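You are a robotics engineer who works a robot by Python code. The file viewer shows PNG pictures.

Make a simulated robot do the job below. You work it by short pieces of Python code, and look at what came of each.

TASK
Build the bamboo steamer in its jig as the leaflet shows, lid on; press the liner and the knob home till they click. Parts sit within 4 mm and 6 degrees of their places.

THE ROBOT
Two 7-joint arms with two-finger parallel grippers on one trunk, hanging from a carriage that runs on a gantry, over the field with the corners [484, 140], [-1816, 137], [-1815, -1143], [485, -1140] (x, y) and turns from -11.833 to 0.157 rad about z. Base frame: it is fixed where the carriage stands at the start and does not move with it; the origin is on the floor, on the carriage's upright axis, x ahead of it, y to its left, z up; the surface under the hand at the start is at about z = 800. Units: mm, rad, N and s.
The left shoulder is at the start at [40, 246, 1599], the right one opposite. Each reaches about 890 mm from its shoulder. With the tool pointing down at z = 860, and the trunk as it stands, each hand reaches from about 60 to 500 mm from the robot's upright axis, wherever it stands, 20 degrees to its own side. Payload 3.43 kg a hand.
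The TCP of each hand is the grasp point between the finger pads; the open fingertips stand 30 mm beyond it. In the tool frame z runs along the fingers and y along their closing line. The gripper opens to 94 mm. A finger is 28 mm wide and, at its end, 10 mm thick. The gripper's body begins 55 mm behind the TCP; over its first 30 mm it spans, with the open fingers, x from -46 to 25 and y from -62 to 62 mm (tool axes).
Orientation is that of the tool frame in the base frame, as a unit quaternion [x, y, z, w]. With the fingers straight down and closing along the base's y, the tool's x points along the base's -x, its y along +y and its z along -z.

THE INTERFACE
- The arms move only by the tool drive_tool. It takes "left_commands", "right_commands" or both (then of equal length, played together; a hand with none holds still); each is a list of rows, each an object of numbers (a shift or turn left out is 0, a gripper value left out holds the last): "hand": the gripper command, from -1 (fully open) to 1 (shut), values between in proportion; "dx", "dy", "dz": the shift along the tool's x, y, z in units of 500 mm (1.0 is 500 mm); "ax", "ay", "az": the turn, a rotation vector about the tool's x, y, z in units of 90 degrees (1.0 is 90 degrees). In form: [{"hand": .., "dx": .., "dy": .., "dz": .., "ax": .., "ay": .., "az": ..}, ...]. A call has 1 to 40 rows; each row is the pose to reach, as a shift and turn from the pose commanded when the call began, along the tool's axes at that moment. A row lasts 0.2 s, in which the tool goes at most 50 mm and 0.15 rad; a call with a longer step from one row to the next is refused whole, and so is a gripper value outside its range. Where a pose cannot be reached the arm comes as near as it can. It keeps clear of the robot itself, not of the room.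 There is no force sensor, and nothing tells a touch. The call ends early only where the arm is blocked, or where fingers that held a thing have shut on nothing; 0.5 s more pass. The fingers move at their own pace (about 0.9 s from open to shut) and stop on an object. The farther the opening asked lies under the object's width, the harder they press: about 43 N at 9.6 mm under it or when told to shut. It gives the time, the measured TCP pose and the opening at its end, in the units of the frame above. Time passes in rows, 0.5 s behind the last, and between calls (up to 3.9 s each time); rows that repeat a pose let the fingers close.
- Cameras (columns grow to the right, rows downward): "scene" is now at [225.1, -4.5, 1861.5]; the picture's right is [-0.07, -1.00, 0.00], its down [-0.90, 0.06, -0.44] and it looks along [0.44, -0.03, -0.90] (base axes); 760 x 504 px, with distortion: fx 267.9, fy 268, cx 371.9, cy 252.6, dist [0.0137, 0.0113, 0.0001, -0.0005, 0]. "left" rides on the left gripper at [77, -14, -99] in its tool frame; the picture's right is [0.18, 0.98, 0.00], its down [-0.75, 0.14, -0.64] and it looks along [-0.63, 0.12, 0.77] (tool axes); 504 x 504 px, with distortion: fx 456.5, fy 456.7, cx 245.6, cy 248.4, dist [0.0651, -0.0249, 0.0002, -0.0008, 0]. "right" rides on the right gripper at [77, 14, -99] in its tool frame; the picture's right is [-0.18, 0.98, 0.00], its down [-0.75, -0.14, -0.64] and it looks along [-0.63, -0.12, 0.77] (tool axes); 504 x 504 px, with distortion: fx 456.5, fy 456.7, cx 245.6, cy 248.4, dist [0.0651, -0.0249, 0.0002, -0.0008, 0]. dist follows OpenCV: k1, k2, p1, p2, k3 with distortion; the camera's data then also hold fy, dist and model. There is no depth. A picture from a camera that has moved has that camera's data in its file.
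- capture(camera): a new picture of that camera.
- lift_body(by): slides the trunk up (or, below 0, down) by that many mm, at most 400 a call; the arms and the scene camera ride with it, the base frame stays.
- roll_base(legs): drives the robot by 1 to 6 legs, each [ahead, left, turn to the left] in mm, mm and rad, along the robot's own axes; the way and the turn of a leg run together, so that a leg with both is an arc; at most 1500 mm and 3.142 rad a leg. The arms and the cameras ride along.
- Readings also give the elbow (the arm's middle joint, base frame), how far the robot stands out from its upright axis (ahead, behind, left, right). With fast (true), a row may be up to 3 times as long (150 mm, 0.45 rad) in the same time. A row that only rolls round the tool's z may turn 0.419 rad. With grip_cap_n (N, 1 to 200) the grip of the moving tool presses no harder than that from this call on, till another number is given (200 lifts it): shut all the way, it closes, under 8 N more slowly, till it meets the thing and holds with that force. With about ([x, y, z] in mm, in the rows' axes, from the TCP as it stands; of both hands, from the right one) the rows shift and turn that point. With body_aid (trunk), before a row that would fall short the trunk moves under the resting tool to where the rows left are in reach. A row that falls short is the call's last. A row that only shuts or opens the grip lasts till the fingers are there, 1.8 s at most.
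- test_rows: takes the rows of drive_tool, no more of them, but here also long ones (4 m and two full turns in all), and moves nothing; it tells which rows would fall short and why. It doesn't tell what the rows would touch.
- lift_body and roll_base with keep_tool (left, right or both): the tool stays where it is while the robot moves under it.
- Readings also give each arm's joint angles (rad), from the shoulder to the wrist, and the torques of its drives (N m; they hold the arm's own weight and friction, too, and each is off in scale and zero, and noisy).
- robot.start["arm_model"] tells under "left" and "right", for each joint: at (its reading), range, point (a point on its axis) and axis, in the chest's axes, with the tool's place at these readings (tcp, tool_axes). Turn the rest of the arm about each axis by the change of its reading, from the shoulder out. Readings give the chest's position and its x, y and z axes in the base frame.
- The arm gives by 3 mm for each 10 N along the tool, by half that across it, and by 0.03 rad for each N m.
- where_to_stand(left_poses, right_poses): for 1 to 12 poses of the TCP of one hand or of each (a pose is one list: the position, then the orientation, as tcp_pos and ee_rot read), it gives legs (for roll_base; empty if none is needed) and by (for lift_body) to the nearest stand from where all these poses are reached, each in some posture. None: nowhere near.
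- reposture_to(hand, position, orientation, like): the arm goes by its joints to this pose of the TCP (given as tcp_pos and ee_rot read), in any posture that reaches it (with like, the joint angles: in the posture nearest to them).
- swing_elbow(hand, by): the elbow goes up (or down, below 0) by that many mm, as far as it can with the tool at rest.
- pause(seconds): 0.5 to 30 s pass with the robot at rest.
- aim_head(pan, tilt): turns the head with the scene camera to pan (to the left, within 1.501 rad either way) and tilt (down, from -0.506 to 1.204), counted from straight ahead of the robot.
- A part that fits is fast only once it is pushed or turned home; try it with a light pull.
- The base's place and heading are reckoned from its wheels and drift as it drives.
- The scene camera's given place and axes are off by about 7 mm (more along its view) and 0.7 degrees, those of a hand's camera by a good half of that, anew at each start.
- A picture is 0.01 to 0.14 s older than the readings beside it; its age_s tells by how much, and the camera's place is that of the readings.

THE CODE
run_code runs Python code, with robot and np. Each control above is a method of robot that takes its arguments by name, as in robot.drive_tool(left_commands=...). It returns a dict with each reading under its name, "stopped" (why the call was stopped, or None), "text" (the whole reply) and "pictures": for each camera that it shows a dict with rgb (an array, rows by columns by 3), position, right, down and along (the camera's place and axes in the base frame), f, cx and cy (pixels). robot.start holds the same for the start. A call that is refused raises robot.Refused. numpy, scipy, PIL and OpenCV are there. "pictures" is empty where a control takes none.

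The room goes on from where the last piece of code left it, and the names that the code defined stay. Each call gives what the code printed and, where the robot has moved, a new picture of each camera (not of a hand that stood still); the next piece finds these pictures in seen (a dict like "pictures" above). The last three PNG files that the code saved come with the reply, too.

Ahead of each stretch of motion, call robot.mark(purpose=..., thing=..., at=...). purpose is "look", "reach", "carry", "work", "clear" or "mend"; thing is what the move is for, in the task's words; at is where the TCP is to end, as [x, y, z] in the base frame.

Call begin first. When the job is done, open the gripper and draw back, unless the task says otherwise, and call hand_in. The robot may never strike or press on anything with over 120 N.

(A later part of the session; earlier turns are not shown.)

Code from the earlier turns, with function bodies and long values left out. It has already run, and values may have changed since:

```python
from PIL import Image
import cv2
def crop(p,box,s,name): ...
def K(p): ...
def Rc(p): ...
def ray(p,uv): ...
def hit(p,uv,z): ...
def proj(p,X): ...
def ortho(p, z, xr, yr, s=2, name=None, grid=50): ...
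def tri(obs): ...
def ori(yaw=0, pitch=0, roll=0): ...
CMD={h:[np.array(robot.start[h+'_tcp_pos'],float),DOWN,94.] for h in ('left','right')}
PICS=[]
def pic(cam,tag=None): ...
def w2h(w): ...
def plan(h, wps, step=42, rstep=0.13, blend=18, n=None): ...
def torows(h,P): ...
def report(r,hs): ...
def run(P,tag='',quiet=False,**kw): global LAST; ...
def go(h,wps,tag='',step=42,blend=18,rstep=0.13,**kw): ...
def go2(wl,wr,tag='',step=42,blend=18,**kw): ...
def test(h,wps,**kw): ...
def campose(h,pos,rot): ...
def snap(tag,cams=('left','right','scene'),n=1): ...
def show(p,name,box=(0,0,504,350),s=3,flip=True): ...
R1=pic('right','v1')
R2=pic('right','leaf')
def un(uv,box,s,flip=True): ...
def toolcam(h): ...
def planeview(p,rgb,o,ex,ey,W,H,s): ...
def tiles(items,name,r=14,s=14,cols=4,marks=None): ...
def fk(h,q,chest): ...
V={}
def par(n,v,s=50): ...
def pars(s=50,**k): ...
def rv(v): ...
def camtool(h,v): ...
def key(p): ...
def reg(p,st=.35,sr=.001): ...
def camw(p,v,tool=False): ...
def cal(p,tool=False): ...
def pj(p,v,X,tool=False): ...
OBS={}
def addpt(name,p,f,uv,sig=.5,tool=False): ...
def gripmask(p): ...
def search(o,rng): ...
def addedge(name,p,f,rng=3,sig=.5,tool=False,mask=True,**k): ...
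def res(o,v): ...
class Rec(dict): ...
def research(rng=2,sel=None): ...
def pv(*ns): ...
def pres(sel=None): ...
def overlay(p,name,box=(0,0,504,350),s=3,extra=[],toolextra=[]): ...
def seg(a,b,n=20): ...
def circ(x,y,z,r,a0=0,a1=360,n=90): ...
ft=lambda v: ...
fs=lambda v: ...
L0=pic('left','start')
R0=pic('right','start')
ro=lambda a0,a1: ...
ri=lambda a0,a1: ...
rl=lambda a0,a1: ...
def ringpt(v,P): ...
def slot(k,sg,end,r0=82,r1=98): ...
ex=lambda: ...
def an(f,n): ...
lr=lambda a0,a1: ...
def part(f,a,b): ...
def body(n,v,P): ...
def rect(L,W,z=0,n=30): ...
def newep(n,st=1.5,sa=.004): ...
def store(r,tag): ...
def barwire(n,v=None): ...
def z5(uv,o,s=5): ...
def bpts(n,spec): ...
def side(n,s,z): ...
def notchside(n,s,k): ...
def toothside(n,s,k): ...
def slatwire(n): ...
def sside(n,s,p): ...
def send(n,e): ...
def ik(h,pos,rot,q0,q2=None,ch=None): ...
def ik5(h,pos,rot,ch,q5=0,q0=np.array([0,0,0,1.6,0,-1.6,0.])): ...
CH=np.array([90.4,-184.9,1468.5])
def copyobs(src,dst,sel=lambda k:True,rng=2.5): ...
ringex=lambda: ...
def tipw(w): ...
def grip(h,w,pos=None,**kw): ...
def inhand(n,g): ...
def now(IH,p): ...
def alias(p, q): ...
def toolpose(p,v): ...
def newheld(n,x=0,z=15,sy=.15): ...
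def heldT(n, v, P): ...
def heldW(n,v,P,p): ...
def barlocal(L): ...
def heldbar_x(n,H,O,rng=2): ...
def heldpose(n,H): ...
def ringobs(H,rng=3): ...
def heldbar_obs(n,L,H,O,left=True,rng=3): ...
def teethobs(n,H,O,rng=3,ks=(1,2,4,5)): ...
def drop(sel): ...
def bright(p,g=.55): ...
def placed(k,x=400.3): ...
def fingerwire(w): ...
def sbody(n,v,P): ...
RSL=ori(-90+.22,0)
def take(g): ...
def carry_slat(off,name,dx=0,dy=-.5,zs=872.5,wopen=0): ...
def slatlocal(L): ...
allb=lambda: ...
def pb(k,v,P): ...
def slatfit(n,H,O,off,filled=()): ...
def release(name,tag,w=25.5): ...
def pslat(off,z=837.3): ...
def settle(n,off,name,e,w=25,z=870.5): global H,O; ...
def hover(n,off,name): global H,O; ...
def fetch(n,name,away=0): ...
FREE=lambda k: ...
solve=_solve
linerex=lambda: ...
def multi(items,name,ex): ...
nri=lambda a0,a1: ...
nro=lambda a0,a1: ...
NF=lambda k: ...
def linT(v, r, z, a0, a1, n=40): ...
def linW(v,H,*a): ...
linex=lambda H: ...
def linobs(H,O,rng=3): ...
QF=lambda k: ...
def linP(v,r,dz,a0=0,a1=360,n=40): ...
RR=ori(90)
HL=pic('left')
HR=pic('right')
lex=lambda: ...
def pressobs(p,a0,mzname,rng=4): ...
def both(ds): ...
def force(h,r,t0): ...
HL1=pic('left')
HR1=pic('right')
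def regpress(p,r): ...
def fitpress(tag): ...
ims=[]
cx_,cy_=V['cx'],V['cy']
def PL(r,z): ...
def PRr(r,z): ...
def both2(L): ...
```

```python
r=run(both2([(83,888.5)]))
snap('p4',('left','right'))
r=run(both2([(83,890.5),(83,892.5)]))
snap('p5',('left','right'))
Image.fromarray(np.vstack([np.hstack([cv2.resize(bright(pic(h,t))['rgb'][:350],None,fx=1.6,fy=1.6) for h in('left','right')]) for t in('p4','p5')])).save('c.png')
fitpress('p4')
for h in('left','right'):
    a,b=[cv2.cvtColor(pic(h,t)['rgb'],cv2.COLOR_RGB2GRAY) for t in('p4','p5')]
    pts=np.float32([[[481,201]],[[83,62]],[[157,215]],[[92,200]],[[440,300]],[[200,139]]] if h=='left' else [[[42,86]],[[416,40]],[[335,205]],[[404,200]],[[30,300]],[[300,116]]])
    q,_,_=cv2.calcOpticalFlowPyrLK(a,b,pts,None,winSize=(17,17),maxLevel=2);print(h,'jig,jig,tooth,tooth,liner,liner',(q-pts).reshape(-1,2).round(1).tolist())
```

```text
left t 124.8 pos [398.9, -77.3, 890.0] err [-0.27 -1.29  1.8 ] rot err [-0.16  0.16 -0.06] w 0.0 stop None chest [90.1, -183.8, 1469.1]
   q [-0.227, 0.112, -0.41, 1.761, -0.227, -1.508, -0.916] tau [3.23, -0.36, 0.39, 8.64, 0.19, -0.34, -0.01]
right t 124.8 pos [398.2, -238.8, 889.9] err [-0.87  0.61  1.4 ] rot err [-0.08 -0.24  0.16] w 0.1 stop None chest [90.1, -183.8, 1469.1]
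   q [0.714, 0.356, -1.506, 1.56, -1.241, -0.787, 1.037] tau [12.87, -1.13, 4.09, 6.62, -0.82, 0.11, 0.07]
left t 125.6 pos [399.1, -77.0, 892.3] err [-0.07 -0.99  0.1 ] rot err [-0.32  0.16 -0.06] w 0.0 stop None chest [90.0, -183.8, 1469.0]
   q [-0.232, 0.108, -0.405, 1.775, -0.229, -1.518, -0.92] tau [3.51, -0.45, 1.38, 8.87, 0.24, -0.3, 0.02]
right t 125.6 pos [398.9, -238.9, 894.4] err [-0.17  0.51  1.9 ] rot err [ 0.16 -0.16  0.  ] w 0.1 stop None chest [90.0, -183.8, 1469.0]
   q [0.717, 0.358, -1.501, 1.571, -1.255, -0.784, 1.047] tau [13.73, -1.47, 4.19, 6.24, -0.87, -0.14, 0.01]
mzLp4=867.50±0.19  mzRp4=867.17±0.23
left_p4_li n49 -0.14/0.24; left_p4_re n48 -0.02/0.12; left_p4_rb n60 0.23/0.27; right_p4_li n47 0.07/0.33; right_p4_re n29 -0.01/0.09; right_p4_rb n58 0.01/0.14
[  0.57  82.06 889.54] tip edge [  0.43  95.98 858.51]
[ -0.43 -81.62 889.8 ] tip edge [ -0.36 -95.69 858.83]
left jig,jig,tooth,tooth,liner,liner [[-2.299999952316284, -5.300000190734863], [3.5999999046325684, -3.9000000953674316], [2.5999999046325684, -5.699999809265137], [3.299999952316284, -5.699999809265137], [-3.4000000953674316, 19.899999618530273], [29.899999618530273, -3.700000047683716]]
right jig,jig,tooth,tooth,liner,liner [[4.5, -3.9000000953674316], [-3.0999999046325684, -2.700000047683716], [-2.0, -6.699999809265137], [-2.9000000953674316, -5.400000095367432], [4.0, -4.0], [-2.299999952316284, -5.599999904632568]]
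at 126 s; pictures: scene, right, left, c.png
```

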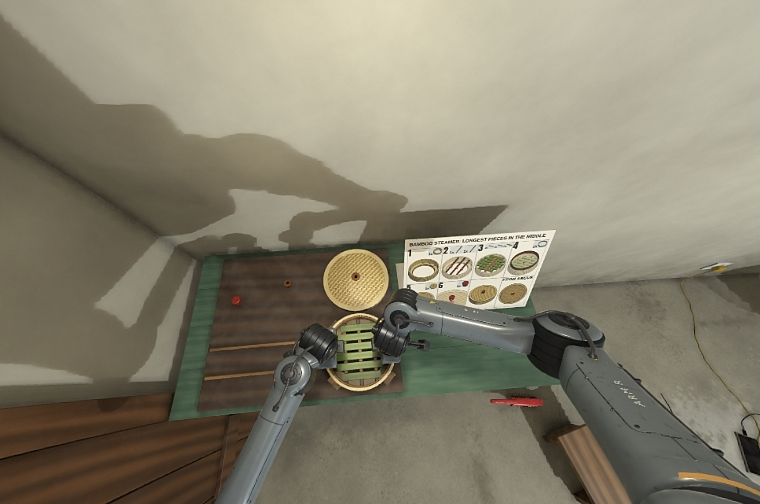

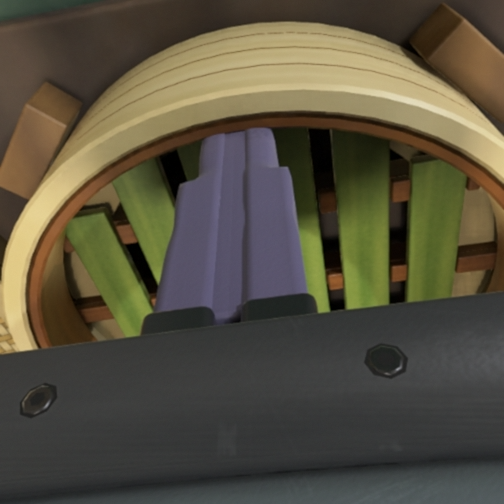

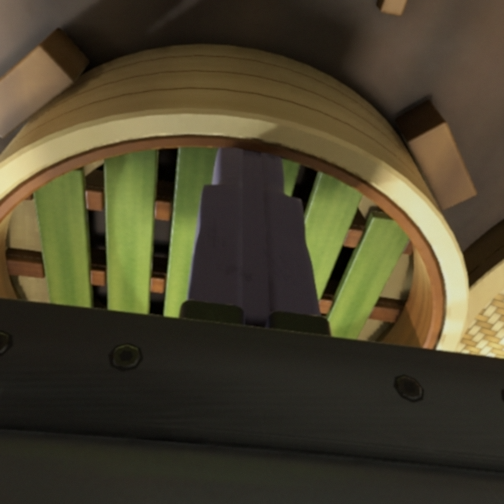

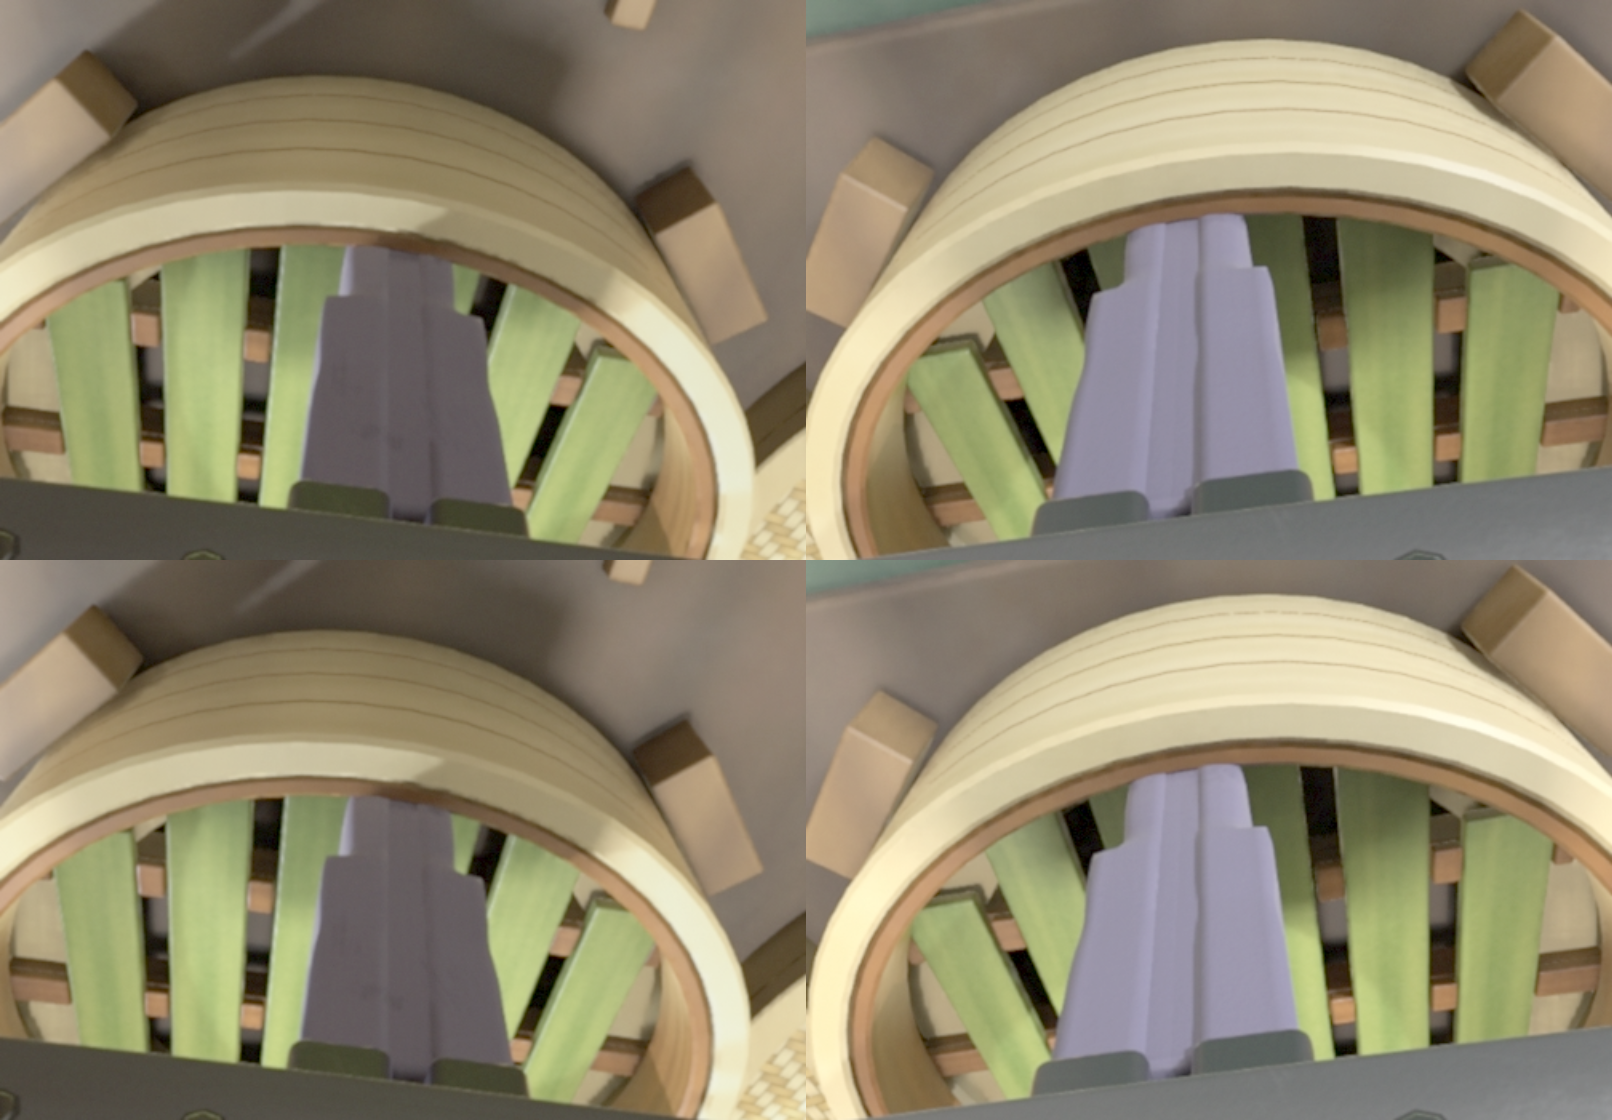

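```python
sc=pic('scene');s0=pic('scene','start')
crop(s0,(540,255,760,295),7,'a.png');crop(s0,(235,225,295,265),14,'b.png')
print('floor/wall',hit(s0,[(560,278.5),(600,276),(680,271.5)],0))
print('table far edge',hit(cal(L0),(1058/4-.5,973/4-.5),800),hit(cal(R0),(400/3,910/3),800))
print('leaflet edge')
for p,uvs in((R0,[(42,57),(38,130),(35,175)]),(R1,[(135.5,250),(136,335)]),(R2,[(352,0),(391,150),(425,295)])):
    c=cal(p)
    for uv in uvs:
        d=ray(c,uv)[0];print(key(p),c['position'].round(),(c['position']+d*(-306-c['position'][1])/d[1]).round(1),'on plane',(lambda n:(c['position']+d*((np.array([502,0,800])-c['position'])@n)/(d@n)).round(1))(np.array([-.866,0,.5])))
print('top corner',tri([(s0,(452.3,231)),(sc,(404.5,240)),(pic('scene','v2'),(459.5,246.5))]))
print('bottom corner',tri([(pic('scene','leaf'),(442.3,296.7)),(sc,(403,316.5)),(pic('scene','v2'),(447.3,321))]))
print(V['lx'],V['ly'],V['lz'],V['lr'])
crop(sc,(250,270,470,420),7,'c.png')
```

```text
floor/wall [[  819.55 -1425.95     0.  ]
 [  819.8  -1717.47     0.  ]
 [  818.6  -2281.4     -0.  ]]
table far edge [777.36 399.9  800.  ] [ 783.66 -332.57  800.  ]
leaflet edge
right_start_ [ 416. -128. 1175.] [ 503.3 -306.   801.1] on plane [ 503.1 -305.6  802. ]
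right_start_ [ 416. -128. 1175.] [ 537.1 -306.   858.2] on plane [ 536.5 -305.1  859.8]
right_start_ [ 416. -128. 1175.] [ 555.9 -306.   890.7] on plane [ 555.2 -305.1  892.1]
right_v1_ [ 216. -131. 1176.] [ 505.6 -306.   800.5] on plane [ 503.7 -304.9  802.9]
right_v1_ [ 216. -131. 1176.] [ 551.1 -306.   879.2] on plane [ 548.9 -304.8  881.2]
right_leaf_ [ 201. -288. 1150.] [ 554.7 -306.   776.1] on plane [ 513.4 -303.9  819.7]
right_leaf_ [ 201. -288. 1150.] [ 665.  -306.   881.8] on plane [ 578.2 -302.6  931.9]
right_leaf_ [ 201. -288. 1150.] [ 651.  -306.  1048.3] on plane [ 646.  -305.8 1049.5]
top corner (array([ 654.7 , -301.67, 1096.16]), [array([0.4, 0.3]), array([-0.1, -0.3]), array([-0.3,  0. ])])
bottom corner (array([ 510.77, -307.9 ,  826.97]), [array([0.8, 0.3]), array([-0.2, -1.1]), array([-0.8,  0.7])])
637.4078101926918 -157.68637015122314 831.0183760207935 113.54080682000576
at 126 s; pictures: a.png, b.png, c.png
```

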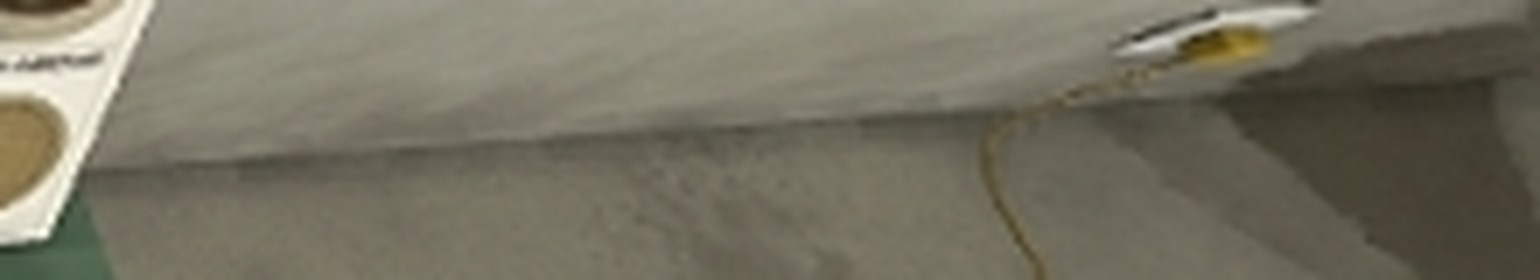

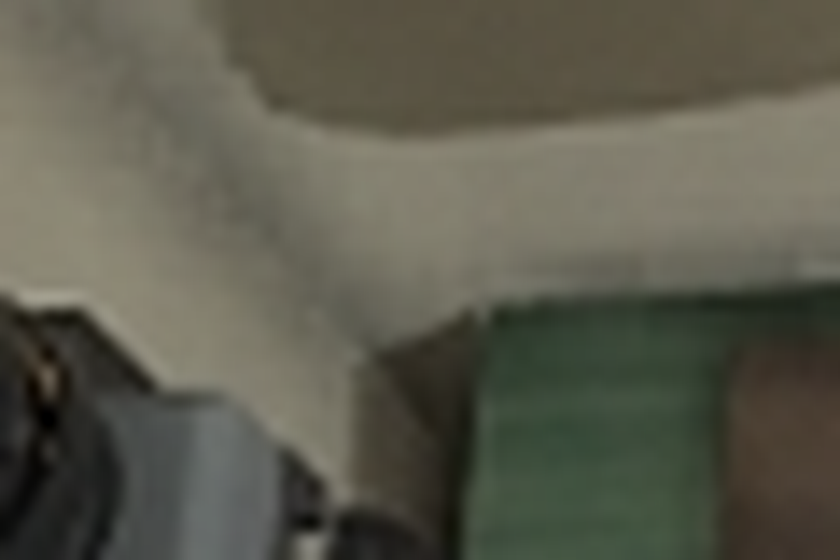

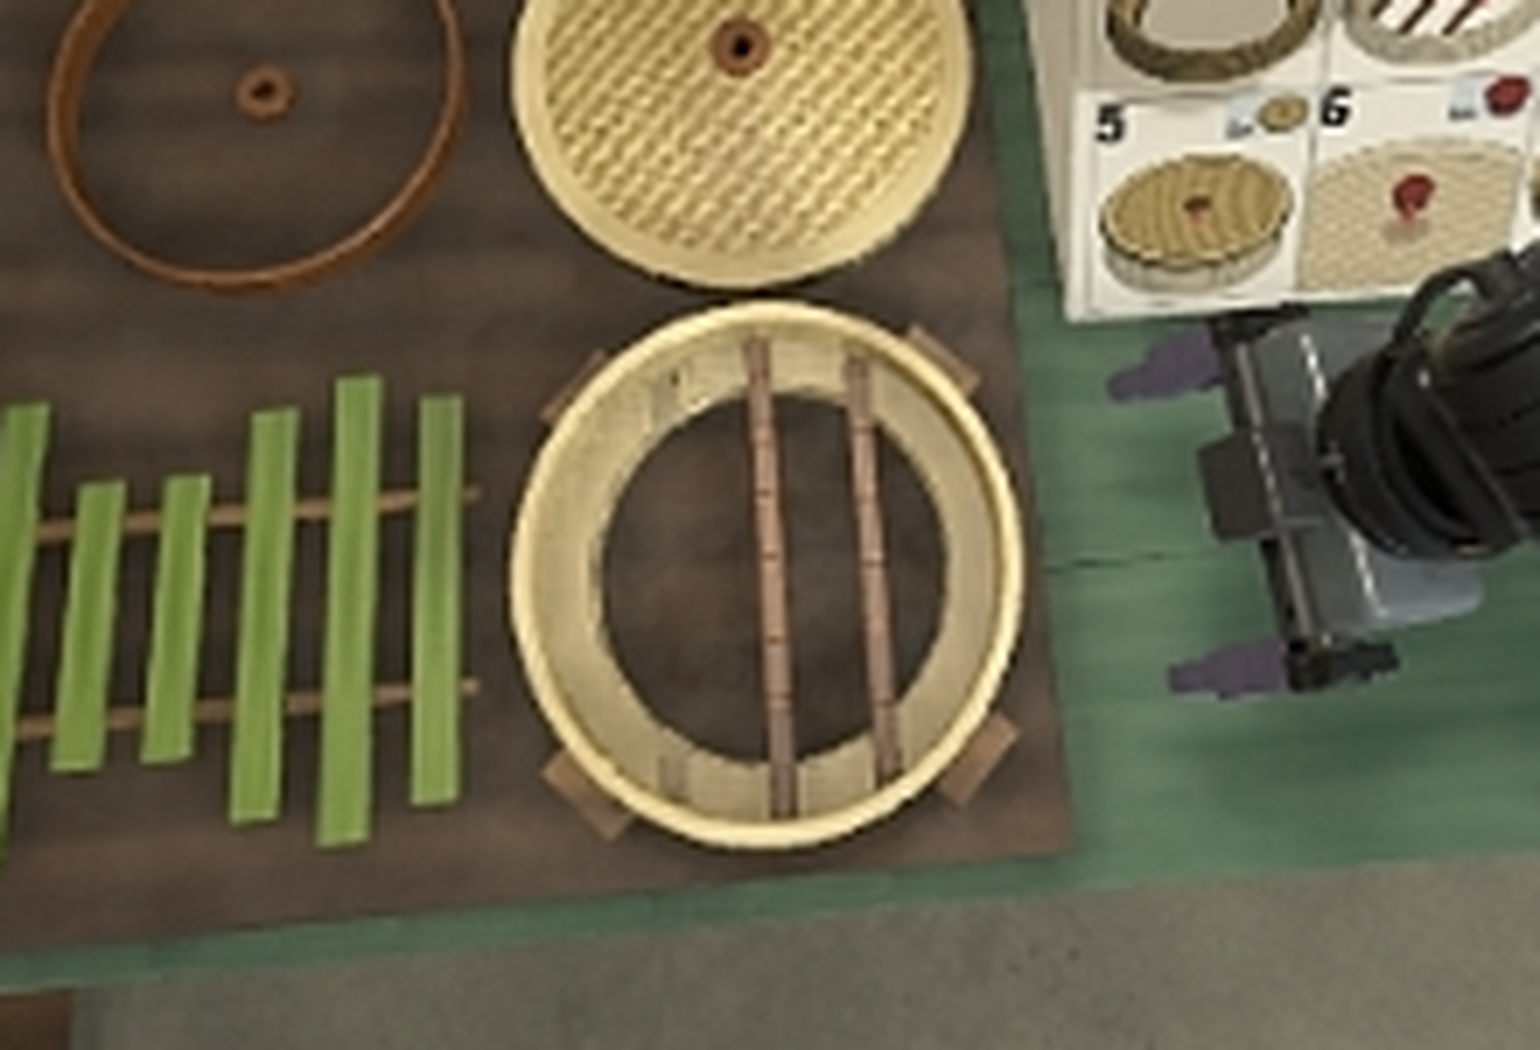

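```python
import inspect
print(CMD, CH)
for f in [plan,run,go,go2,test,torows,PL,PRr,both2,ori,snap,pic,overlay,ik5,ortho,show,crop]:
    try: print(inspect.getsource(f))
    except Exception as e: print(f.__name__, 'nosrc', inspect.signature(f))
```

```text
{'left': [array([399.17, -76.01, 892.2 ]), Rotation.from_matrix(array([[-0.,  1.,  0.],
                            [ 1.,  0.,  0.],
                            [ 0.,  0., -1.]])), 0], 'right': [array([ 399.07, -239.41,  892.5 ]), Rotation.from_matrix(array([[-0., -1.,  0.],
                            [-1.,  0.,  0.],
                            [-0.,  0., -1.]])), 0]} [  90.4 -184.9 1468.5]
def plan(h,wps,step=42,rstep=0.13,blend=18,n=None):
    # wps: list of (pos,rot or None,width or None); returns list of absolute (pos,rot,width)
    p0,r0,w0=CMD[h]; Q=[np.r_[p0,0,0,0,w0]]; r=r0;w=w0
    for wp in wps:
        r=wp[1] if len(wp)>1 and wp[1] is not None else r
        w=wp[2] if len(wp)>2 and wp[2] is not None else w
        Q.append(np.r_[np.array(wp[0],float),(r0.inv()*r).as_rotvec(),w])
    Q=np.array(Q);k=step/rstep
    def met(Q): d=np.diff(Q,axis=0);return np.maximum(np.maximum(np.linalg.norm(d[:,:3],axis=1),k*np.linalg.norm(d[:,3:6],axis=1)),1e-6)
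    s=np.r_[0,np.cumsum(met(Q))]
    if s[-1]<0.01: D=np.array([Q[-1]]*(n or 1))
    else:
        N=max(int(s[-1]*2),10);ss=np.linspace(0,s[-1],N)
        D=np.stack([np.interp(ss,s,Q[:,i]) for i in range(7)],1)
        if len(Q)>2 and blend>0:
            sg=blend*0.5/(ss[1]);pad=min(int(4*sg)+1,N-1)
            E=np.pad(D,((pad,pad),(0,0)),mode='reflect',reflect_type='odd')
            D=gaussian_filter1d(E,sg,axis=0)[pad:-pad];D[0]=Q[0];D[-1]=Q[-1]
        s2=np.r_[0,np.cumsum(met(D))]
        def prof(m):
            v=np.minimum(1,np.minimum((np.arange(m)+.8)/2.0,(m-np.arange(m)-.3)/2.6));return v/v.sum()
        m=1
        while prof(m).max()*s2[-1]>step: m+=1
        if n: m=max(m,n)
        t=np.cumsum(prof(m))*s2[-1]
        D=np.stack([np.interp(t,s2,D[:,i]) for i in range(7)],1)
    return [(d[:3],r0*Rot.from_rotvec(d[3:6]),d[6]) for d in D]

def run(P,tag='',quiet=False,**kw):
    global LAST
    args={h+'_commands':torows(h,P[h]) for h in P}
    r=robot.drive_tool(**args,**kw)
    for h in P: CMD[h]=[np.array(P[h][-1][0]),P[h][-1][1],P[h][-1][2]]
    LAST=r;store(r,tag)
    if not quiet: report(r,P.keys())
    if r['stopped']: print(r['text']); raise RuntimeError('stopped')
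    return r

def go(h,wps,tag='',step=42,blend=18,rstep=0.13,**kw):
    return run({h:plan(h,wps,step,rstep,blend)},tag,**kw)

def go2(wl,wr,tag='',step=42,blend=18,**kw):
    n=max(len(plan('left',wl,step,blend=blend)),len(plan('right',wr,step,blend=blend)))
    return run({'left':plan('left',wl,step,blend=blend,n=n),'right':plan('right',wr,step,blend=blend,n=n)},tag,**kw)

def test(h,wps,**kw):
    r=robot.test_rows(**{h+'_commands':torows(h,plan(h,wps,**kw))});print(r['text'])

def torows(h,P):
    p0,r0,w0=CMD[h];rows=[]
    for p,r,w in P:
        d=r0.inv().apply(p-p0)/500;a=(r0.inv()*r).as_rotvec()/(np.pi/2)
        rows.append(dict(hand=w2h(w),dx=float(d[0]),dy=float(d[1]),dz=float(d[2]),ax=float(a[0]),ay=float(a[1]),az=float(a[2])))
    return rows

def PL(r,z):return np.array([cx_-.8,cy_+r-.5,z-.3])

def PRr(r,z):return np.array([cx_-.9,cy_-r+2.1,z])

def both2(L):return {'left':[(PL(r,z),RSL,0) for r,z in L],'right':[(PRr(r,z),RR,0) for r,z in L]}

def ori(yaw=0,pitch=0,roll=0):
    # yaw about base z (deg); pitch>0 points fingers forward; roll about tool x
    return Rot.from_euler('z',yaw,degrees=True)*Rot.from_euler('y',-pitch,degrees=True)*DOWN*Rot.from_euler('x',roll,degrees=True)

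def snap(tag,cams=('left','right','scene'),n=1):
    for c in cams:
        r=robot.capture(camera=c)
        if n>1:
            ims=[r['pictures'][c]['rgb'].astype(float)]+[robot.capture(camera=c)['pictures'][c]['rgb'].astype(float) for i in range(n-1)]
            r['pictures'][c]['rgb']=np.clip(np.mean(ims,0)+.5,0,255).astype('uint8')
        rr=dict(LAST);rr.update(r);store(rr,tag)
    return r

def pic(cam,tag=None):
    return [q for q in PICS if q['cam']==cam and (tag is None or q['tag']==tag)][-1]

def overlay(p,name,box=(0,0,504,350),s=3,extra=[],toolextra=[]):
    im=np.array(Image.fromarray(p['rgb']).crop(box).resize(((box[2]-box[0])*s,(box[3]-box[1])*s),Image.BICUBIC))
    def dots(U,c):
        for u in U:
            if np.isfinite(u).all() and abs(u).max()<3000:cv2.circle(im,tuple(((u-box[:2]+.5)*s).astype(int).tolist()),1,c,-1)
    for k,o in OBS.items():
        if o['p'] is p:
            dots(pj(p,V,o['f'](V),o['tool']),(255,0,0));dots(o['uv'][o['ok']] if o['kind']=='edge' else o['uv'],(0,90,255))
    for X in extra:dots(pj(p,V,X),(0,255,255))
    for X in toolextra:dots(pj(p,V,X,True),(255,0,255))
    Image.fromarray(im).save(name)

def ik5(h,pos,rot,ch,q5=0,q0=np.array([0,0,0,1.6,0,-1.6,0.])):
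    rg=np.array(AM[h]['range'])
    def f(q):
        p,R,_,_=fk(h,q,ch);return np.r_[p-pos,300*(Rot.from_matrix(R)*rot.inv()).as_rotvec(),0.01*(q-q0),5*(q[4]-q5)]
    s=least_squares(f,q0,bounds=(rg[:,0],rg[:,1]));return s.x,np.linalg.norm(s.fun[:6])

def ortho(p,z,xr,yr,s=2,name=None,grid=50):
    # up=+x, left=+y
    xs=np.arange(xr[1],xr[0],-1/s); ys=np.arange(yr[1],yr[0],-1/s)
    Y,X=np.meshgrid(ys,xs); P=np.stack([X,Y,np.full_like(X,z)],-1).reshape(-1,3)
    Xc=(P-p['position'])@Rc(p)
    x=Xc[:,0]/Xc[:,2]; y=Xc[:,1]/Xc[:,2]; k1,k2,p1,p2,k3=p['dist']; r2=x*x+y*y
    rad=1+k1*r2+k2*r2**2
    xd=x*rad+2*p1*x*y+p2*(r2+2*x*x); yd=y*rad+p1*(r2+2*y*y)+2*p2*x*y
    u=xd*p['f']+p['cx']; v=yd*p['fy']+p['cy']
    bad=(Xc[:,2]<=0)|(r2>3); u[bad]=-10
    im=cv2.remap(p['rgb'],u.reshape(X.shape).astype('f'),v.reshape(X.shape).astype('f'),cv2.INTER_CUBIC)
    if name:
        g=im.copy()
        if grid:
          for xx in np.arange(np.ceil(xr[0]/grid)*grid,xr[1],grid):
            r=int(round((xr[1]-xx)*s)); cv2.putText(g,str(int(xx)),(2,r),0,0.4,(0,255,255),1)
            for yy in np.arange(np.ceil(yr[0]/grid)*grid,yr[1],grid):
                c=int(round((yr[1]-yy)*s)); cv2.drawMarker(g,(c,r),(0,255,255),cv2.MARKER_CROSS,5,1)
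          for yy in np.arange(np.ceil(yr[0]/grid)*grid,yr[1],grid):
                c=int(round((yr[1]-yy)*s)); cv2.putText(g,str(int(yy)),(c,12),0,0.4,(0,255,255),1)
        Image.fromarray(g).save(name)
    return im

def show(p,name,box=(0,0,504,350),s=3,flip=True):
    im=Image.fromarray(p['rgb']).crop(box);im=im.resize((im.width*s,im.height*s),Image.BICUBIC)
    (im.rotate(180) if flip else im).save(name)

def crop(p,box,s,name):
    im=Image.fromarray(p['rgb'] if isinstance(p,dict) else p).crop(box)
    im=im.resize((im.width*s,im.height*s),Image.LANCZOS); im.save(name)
at 126 s; pictures: none, as the robot has not moved
```

```python
snap('Z0')
print([(q['cam'],q['tag']) for q in PICS][:200])
p=pic('scene','Z0'); Image.fromarray(p['rgb']).resize((1520,1008),Image.BICUBIC).save('a.png')
Image.fromarray(pic('right','R0')['rgb']).resize((1008,1008),Image.BICUBIC).save('b.png')
Image.fromarray(pic('left','L0')['rgb']).resize((1008,1008),Image.BICUBIC).save('c.png')
import os; print(os.getcwd(), os.listdir('.'))
```

```text
[('scene', 'start'), ('right', 'start'), ('left', 'start'), ('left', 'v1'), ('right', 'v1'), ('scene', 'v1'), ('right', 'leaf'), ('scene', 'leaf'), ('left', 'v2'), ('right', 'v2'), ('scene', 'v2'), ('left', 'v3'), ('right', 'v3'), ('scene', 'v3'), ('left', 'v4'), ('left', 'g1'), ('right', 'g1'), ('scene', 'g1'), ('left', 'g1c'), ('left', 'h1'), ('right', 'h1'), ('scene', 'h1'), ('left', 'h1b'), ('right', 'h1b'), ('left', 'h1c'), ('right', 'h1c'), ('left', 'h1d'), ('right', 'h1d'), ('left', 'g2'), ('right', 'g2'), ('scene', 'g2'), ('left', 'h2'), ('right', 'h2'), ('left', 'h2d'), ('right', 'h2d'), ('left', 'g3'), ('right', 'g3'), ('scene', 'g3'), ('left', 'g3b'), ('left', 'g3c'), ('left', 'g3d'), ('left', 'h3'), ('right', 'h3'), ('left', 'h3d'), ('right',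 'h3d'), ('left', 'g4'), ('right', 'g4'), ('left', 'g4c'), ('left', 'h4'), ('right', 'h4'), ('left', 'h4d'), ('right', 'h4d'), ('left', 'r4'), ('right', 'r4'), ('left', 'gs1'), ('left', 'hs1'), ('right', 'hs1'), ('left', 'rs1'), ('right', 'rs1'), ('left', 'gs6'), ('left', 'hs6'), ('right', 'hs6'), ('left', 'rs6'), ('right', 'rs6'), ('left', 'gs4'), ('left', 'hs4'), ('right', 'hs4'), ('left', 'rs4'), ('right', 'rs4'), ('left', 'gs3'), ('left', 'hs3'), ('right', 'hs3'), ('left', 'rs3'), ('right', 'rs3'), ('left', 'gs2'), ('right', 'gs2'), ('left', 'hs2'), ('right', 'hs2'), ('left', 'rs2'), ('right', 'rs2'), ('left', 'gn'), ('right', 'gn'), ('left', 'gnc'), ('left', 'hn'), ('right', 'hn'), ('left', 'hn2'), ('right', 'hn2'), ('left', 'rn'), ('right', 'rn'), ('left', 'p0'), ('right', 'p0'), ('left', 'p1'), ('right', 'p1'), ('left', 'p2'), ('right', 'p2'), ('left', 'p3'), ('right', 'p3'), ('left', 'p4'), ('right', 'p4'), ('left', 'p5'), ('right', 'p5'), ('left', 'Z0'), ('right', 'Z0'), ('scene', 'Z0')]
Traceback (most recent call last):
  File "code81", line 4, in <module>
    Image.fromarray(pic('right','R0')['rgb']).resize((1008,1008),Image.BICUBIC).save('b.png')
                    ~~~^^^^^^^^^^^^^^
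  File "code4", line 17, in pic
    return [q for q in PICS if q['cam']==cam and (tag is None or q['tag']==tag)][-1]
           ~~~~~~~~~~~~~~~~~~~~~~~~~~~~~~~~~~~~~~~~~~~~~~~~~~~~~~~~~~~~~~~~~~~~~^^^^
IndexError: list index out of range
at 126 s; pictures: a.png
```

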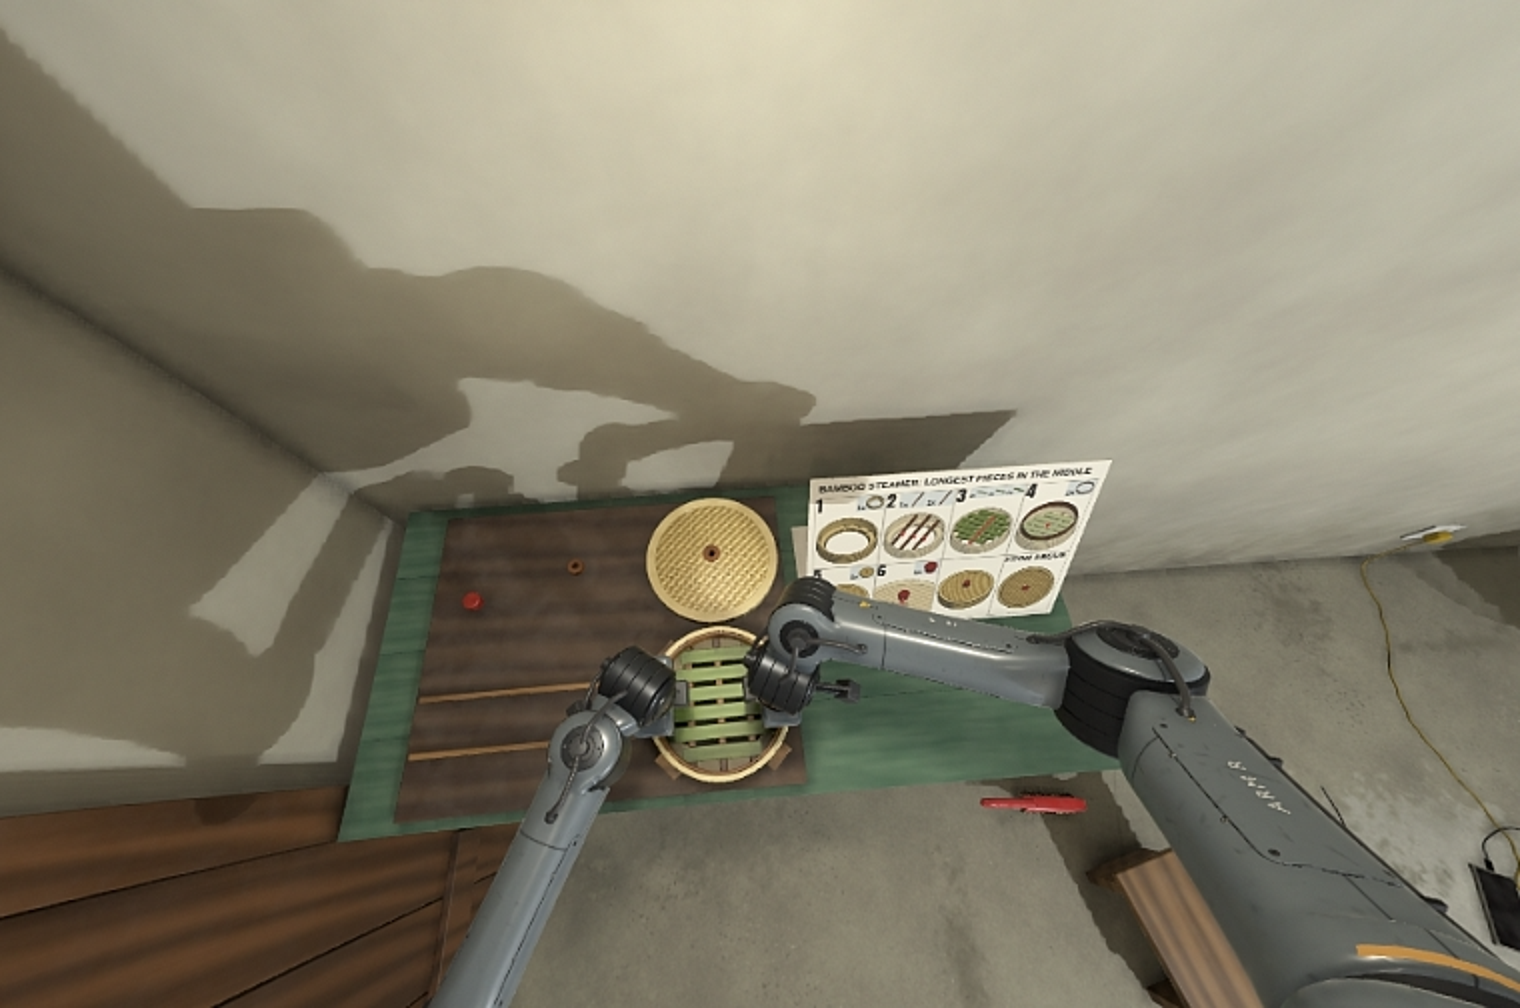

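```python
for n in ['L0','L1','R0','R1','R2','O1','G3']:
    q=globals().get(n); print(n, None if q is None else (q['cam'],q['tag'],np.round(q['position'])))
Image.fromarray(pic('right','leaf')['rgb']).resize((1512,1512),Image.LANCZOS).rotate(180).save('a.png')
Image.fromarray(R0['rgb']).resize((1008,1008),Image.BICUBIC).save('b.png')
p=pic('scene','leaf'); Image.fromarray(p['rgb']).resize((1520,1008),Image.BICUBIC).save('c.png')
```

```text
L0 ('left', 'start', array([ 442.,  313., 1221.]))
L1 ('left', 'v1', array([ 244.,  225., 1160.]))
R0 ('right', 'start', array([ 409., -126., 1180.]))
R1 ('right', 'v1', array([ 207., -131., 1180.]))
R2 ('right', 'leaf', array([ 194., -284., 1152.]))
O1 ('right', 'g1', array([ 385., -439., 1044.]))
G3 ('left', 'g3', array([442., 317., 957.]))
at 126 s; pictures: a.png, b.png, c.png
```

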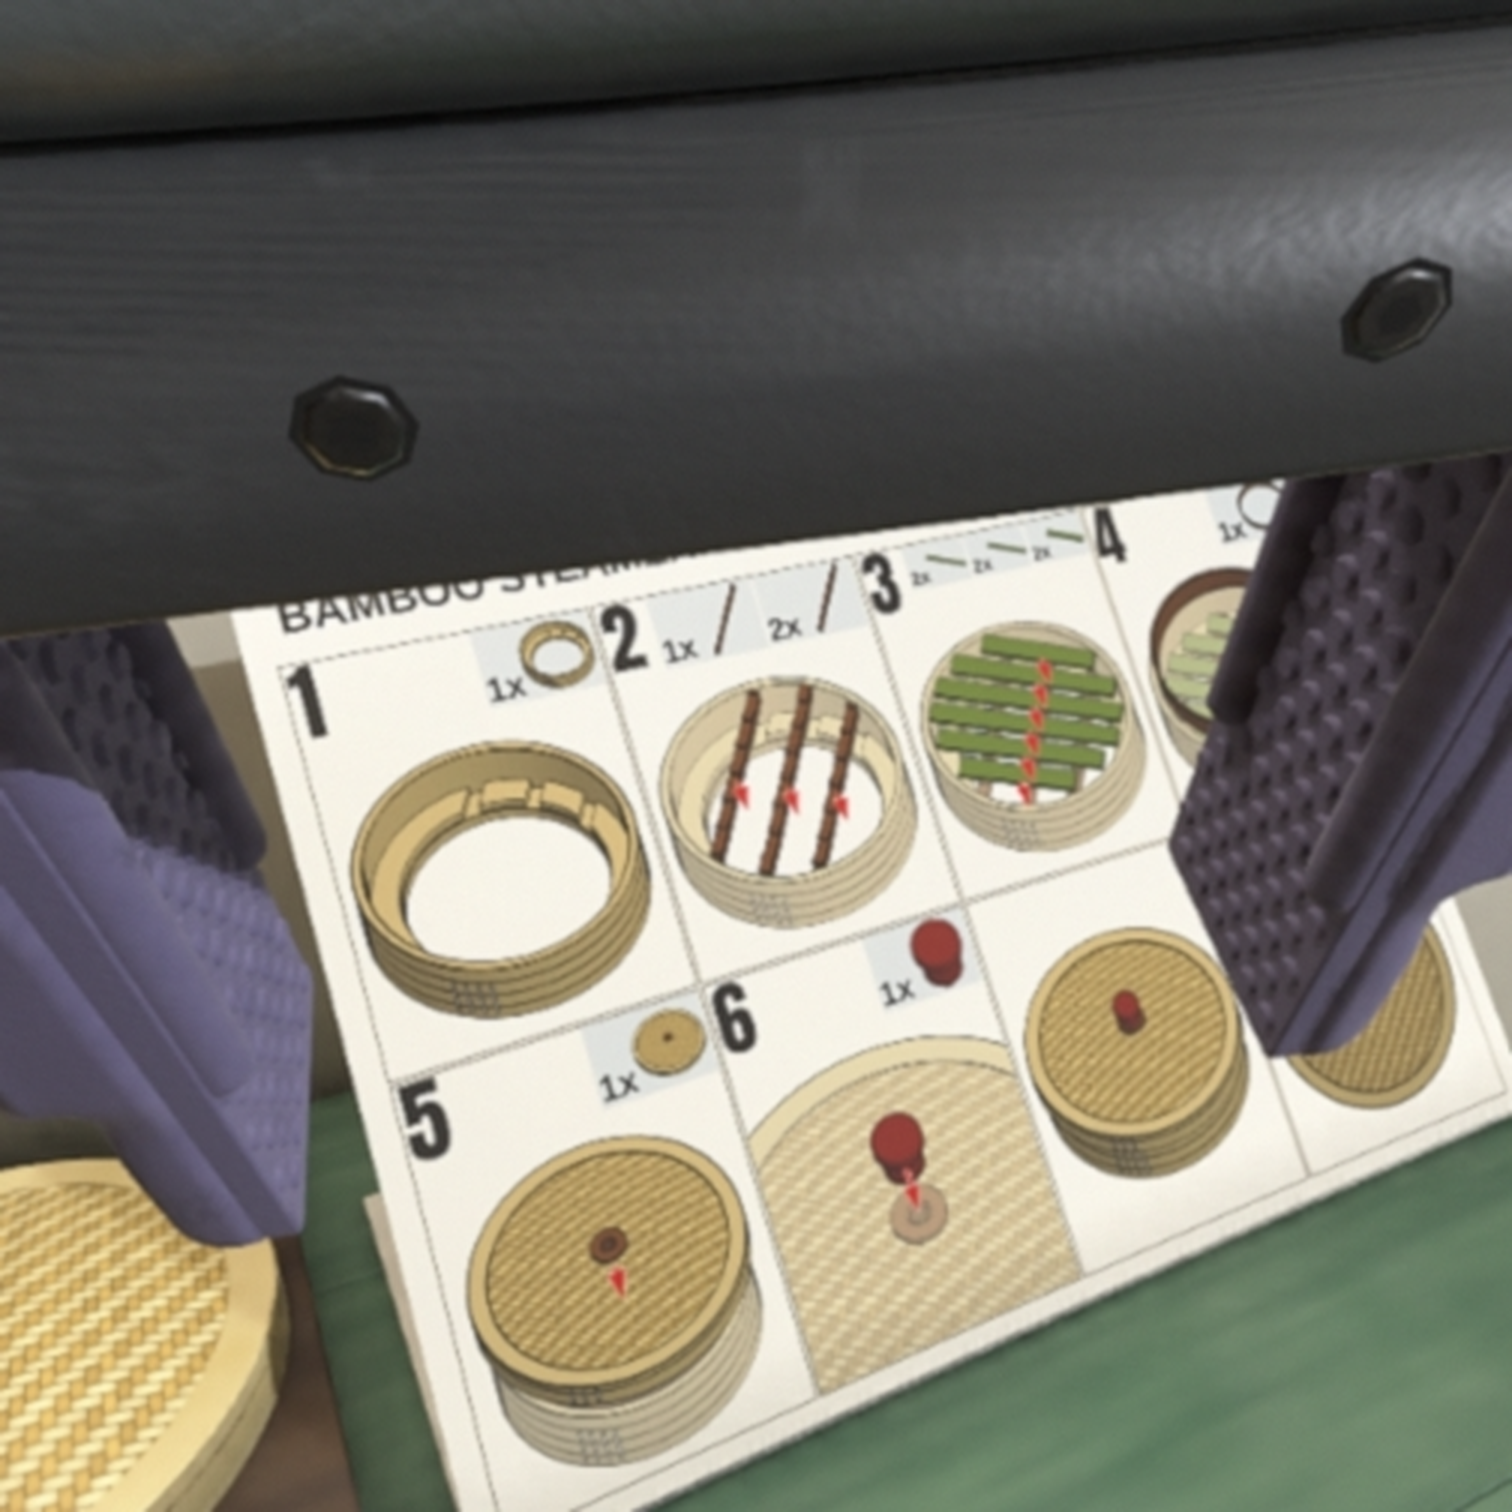

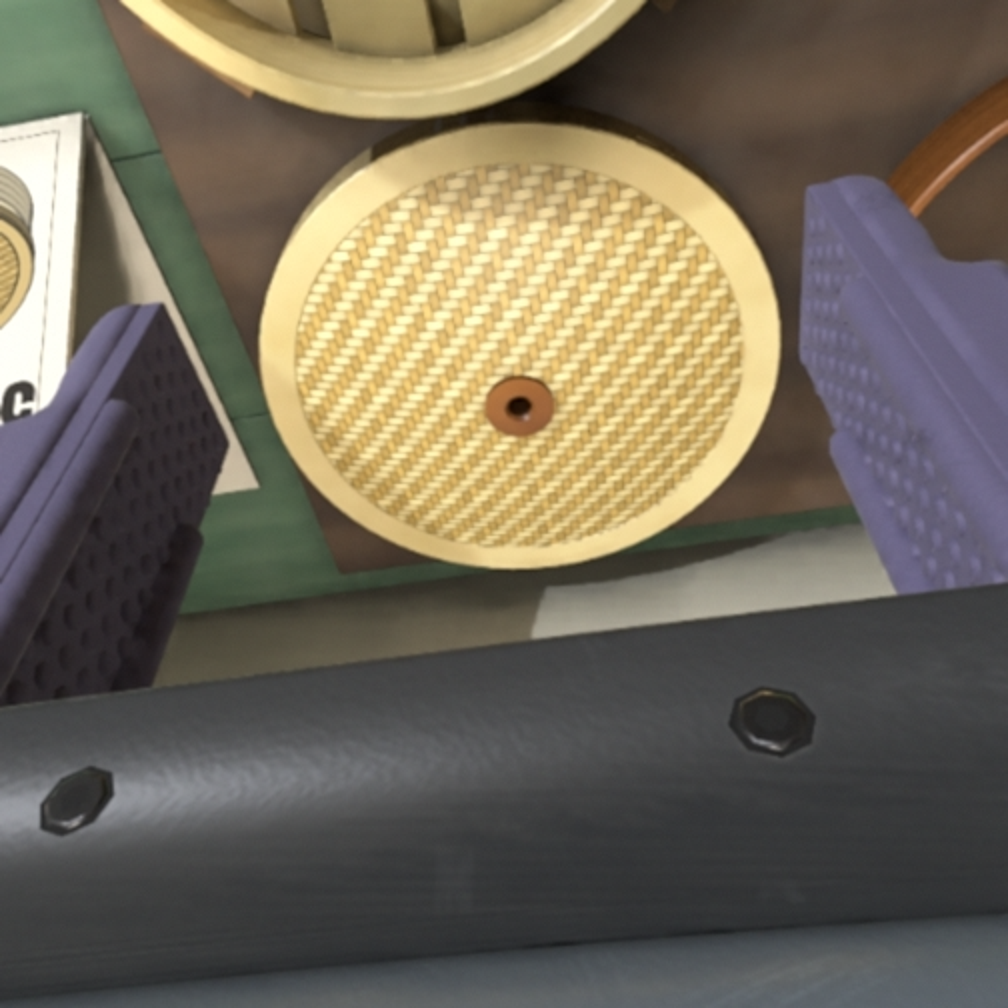

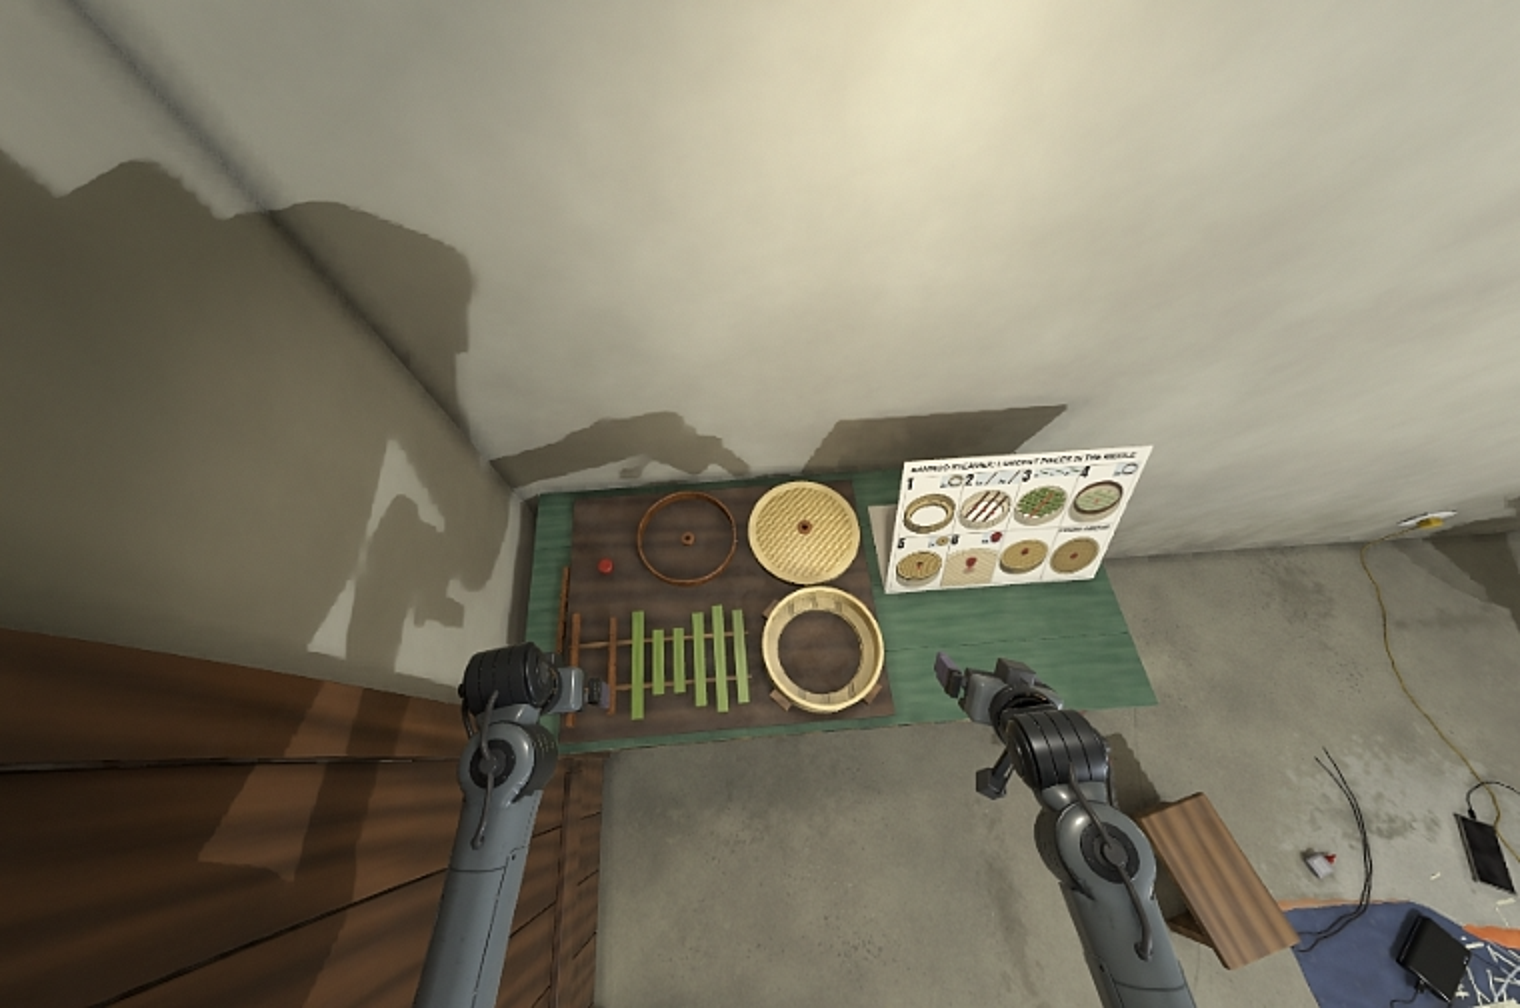

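```python
H=np.array([637.4,-157.7,844.])
tiles=[]
for q in PICS:
    if q['cam']=='scene': continue
    try: c=cal(q)
    except Exception as e: c=q
    d=H-c['position']
    if d@np.array(c['along'])<=0: continue
    u=np.array(proj(c,H)).ravel()
    if 10<u[0]<494 and 10<u[1]<345:
        el=np.degrees(np.arcsin(-d[2]/np.linalg.norm(d)))
        print(q['cam'],q['tag'],np.round(u),round(np.linalg.norm(d)),round(el))
        im=Image.fromarray(q['rgb']).crop((int(u[0])-35,int(u[1])-35,int(u[0])+35,int(u[1])+35)).resize((350,350),Image.BICUBIC).rotate(180)
        a=np.array(im);cv2.putText(a,q['cam'][0]+q['tag'],(5,15),0,.5,(255,0,0),1);tiles.append(a)
while len(tiles)%4: tiles.append(np.zeros((350,350,3),'uint8'))
Image.fromarray(np.vstack([np.hstack(tiles[i:i+4]) for i in range(0,len(tiles),4)])).save('a.png')
```

```text
right start [259. 201.] 400 56
right v1 [291. 343.] 537 38
at 126 s; pictures: a.png
```

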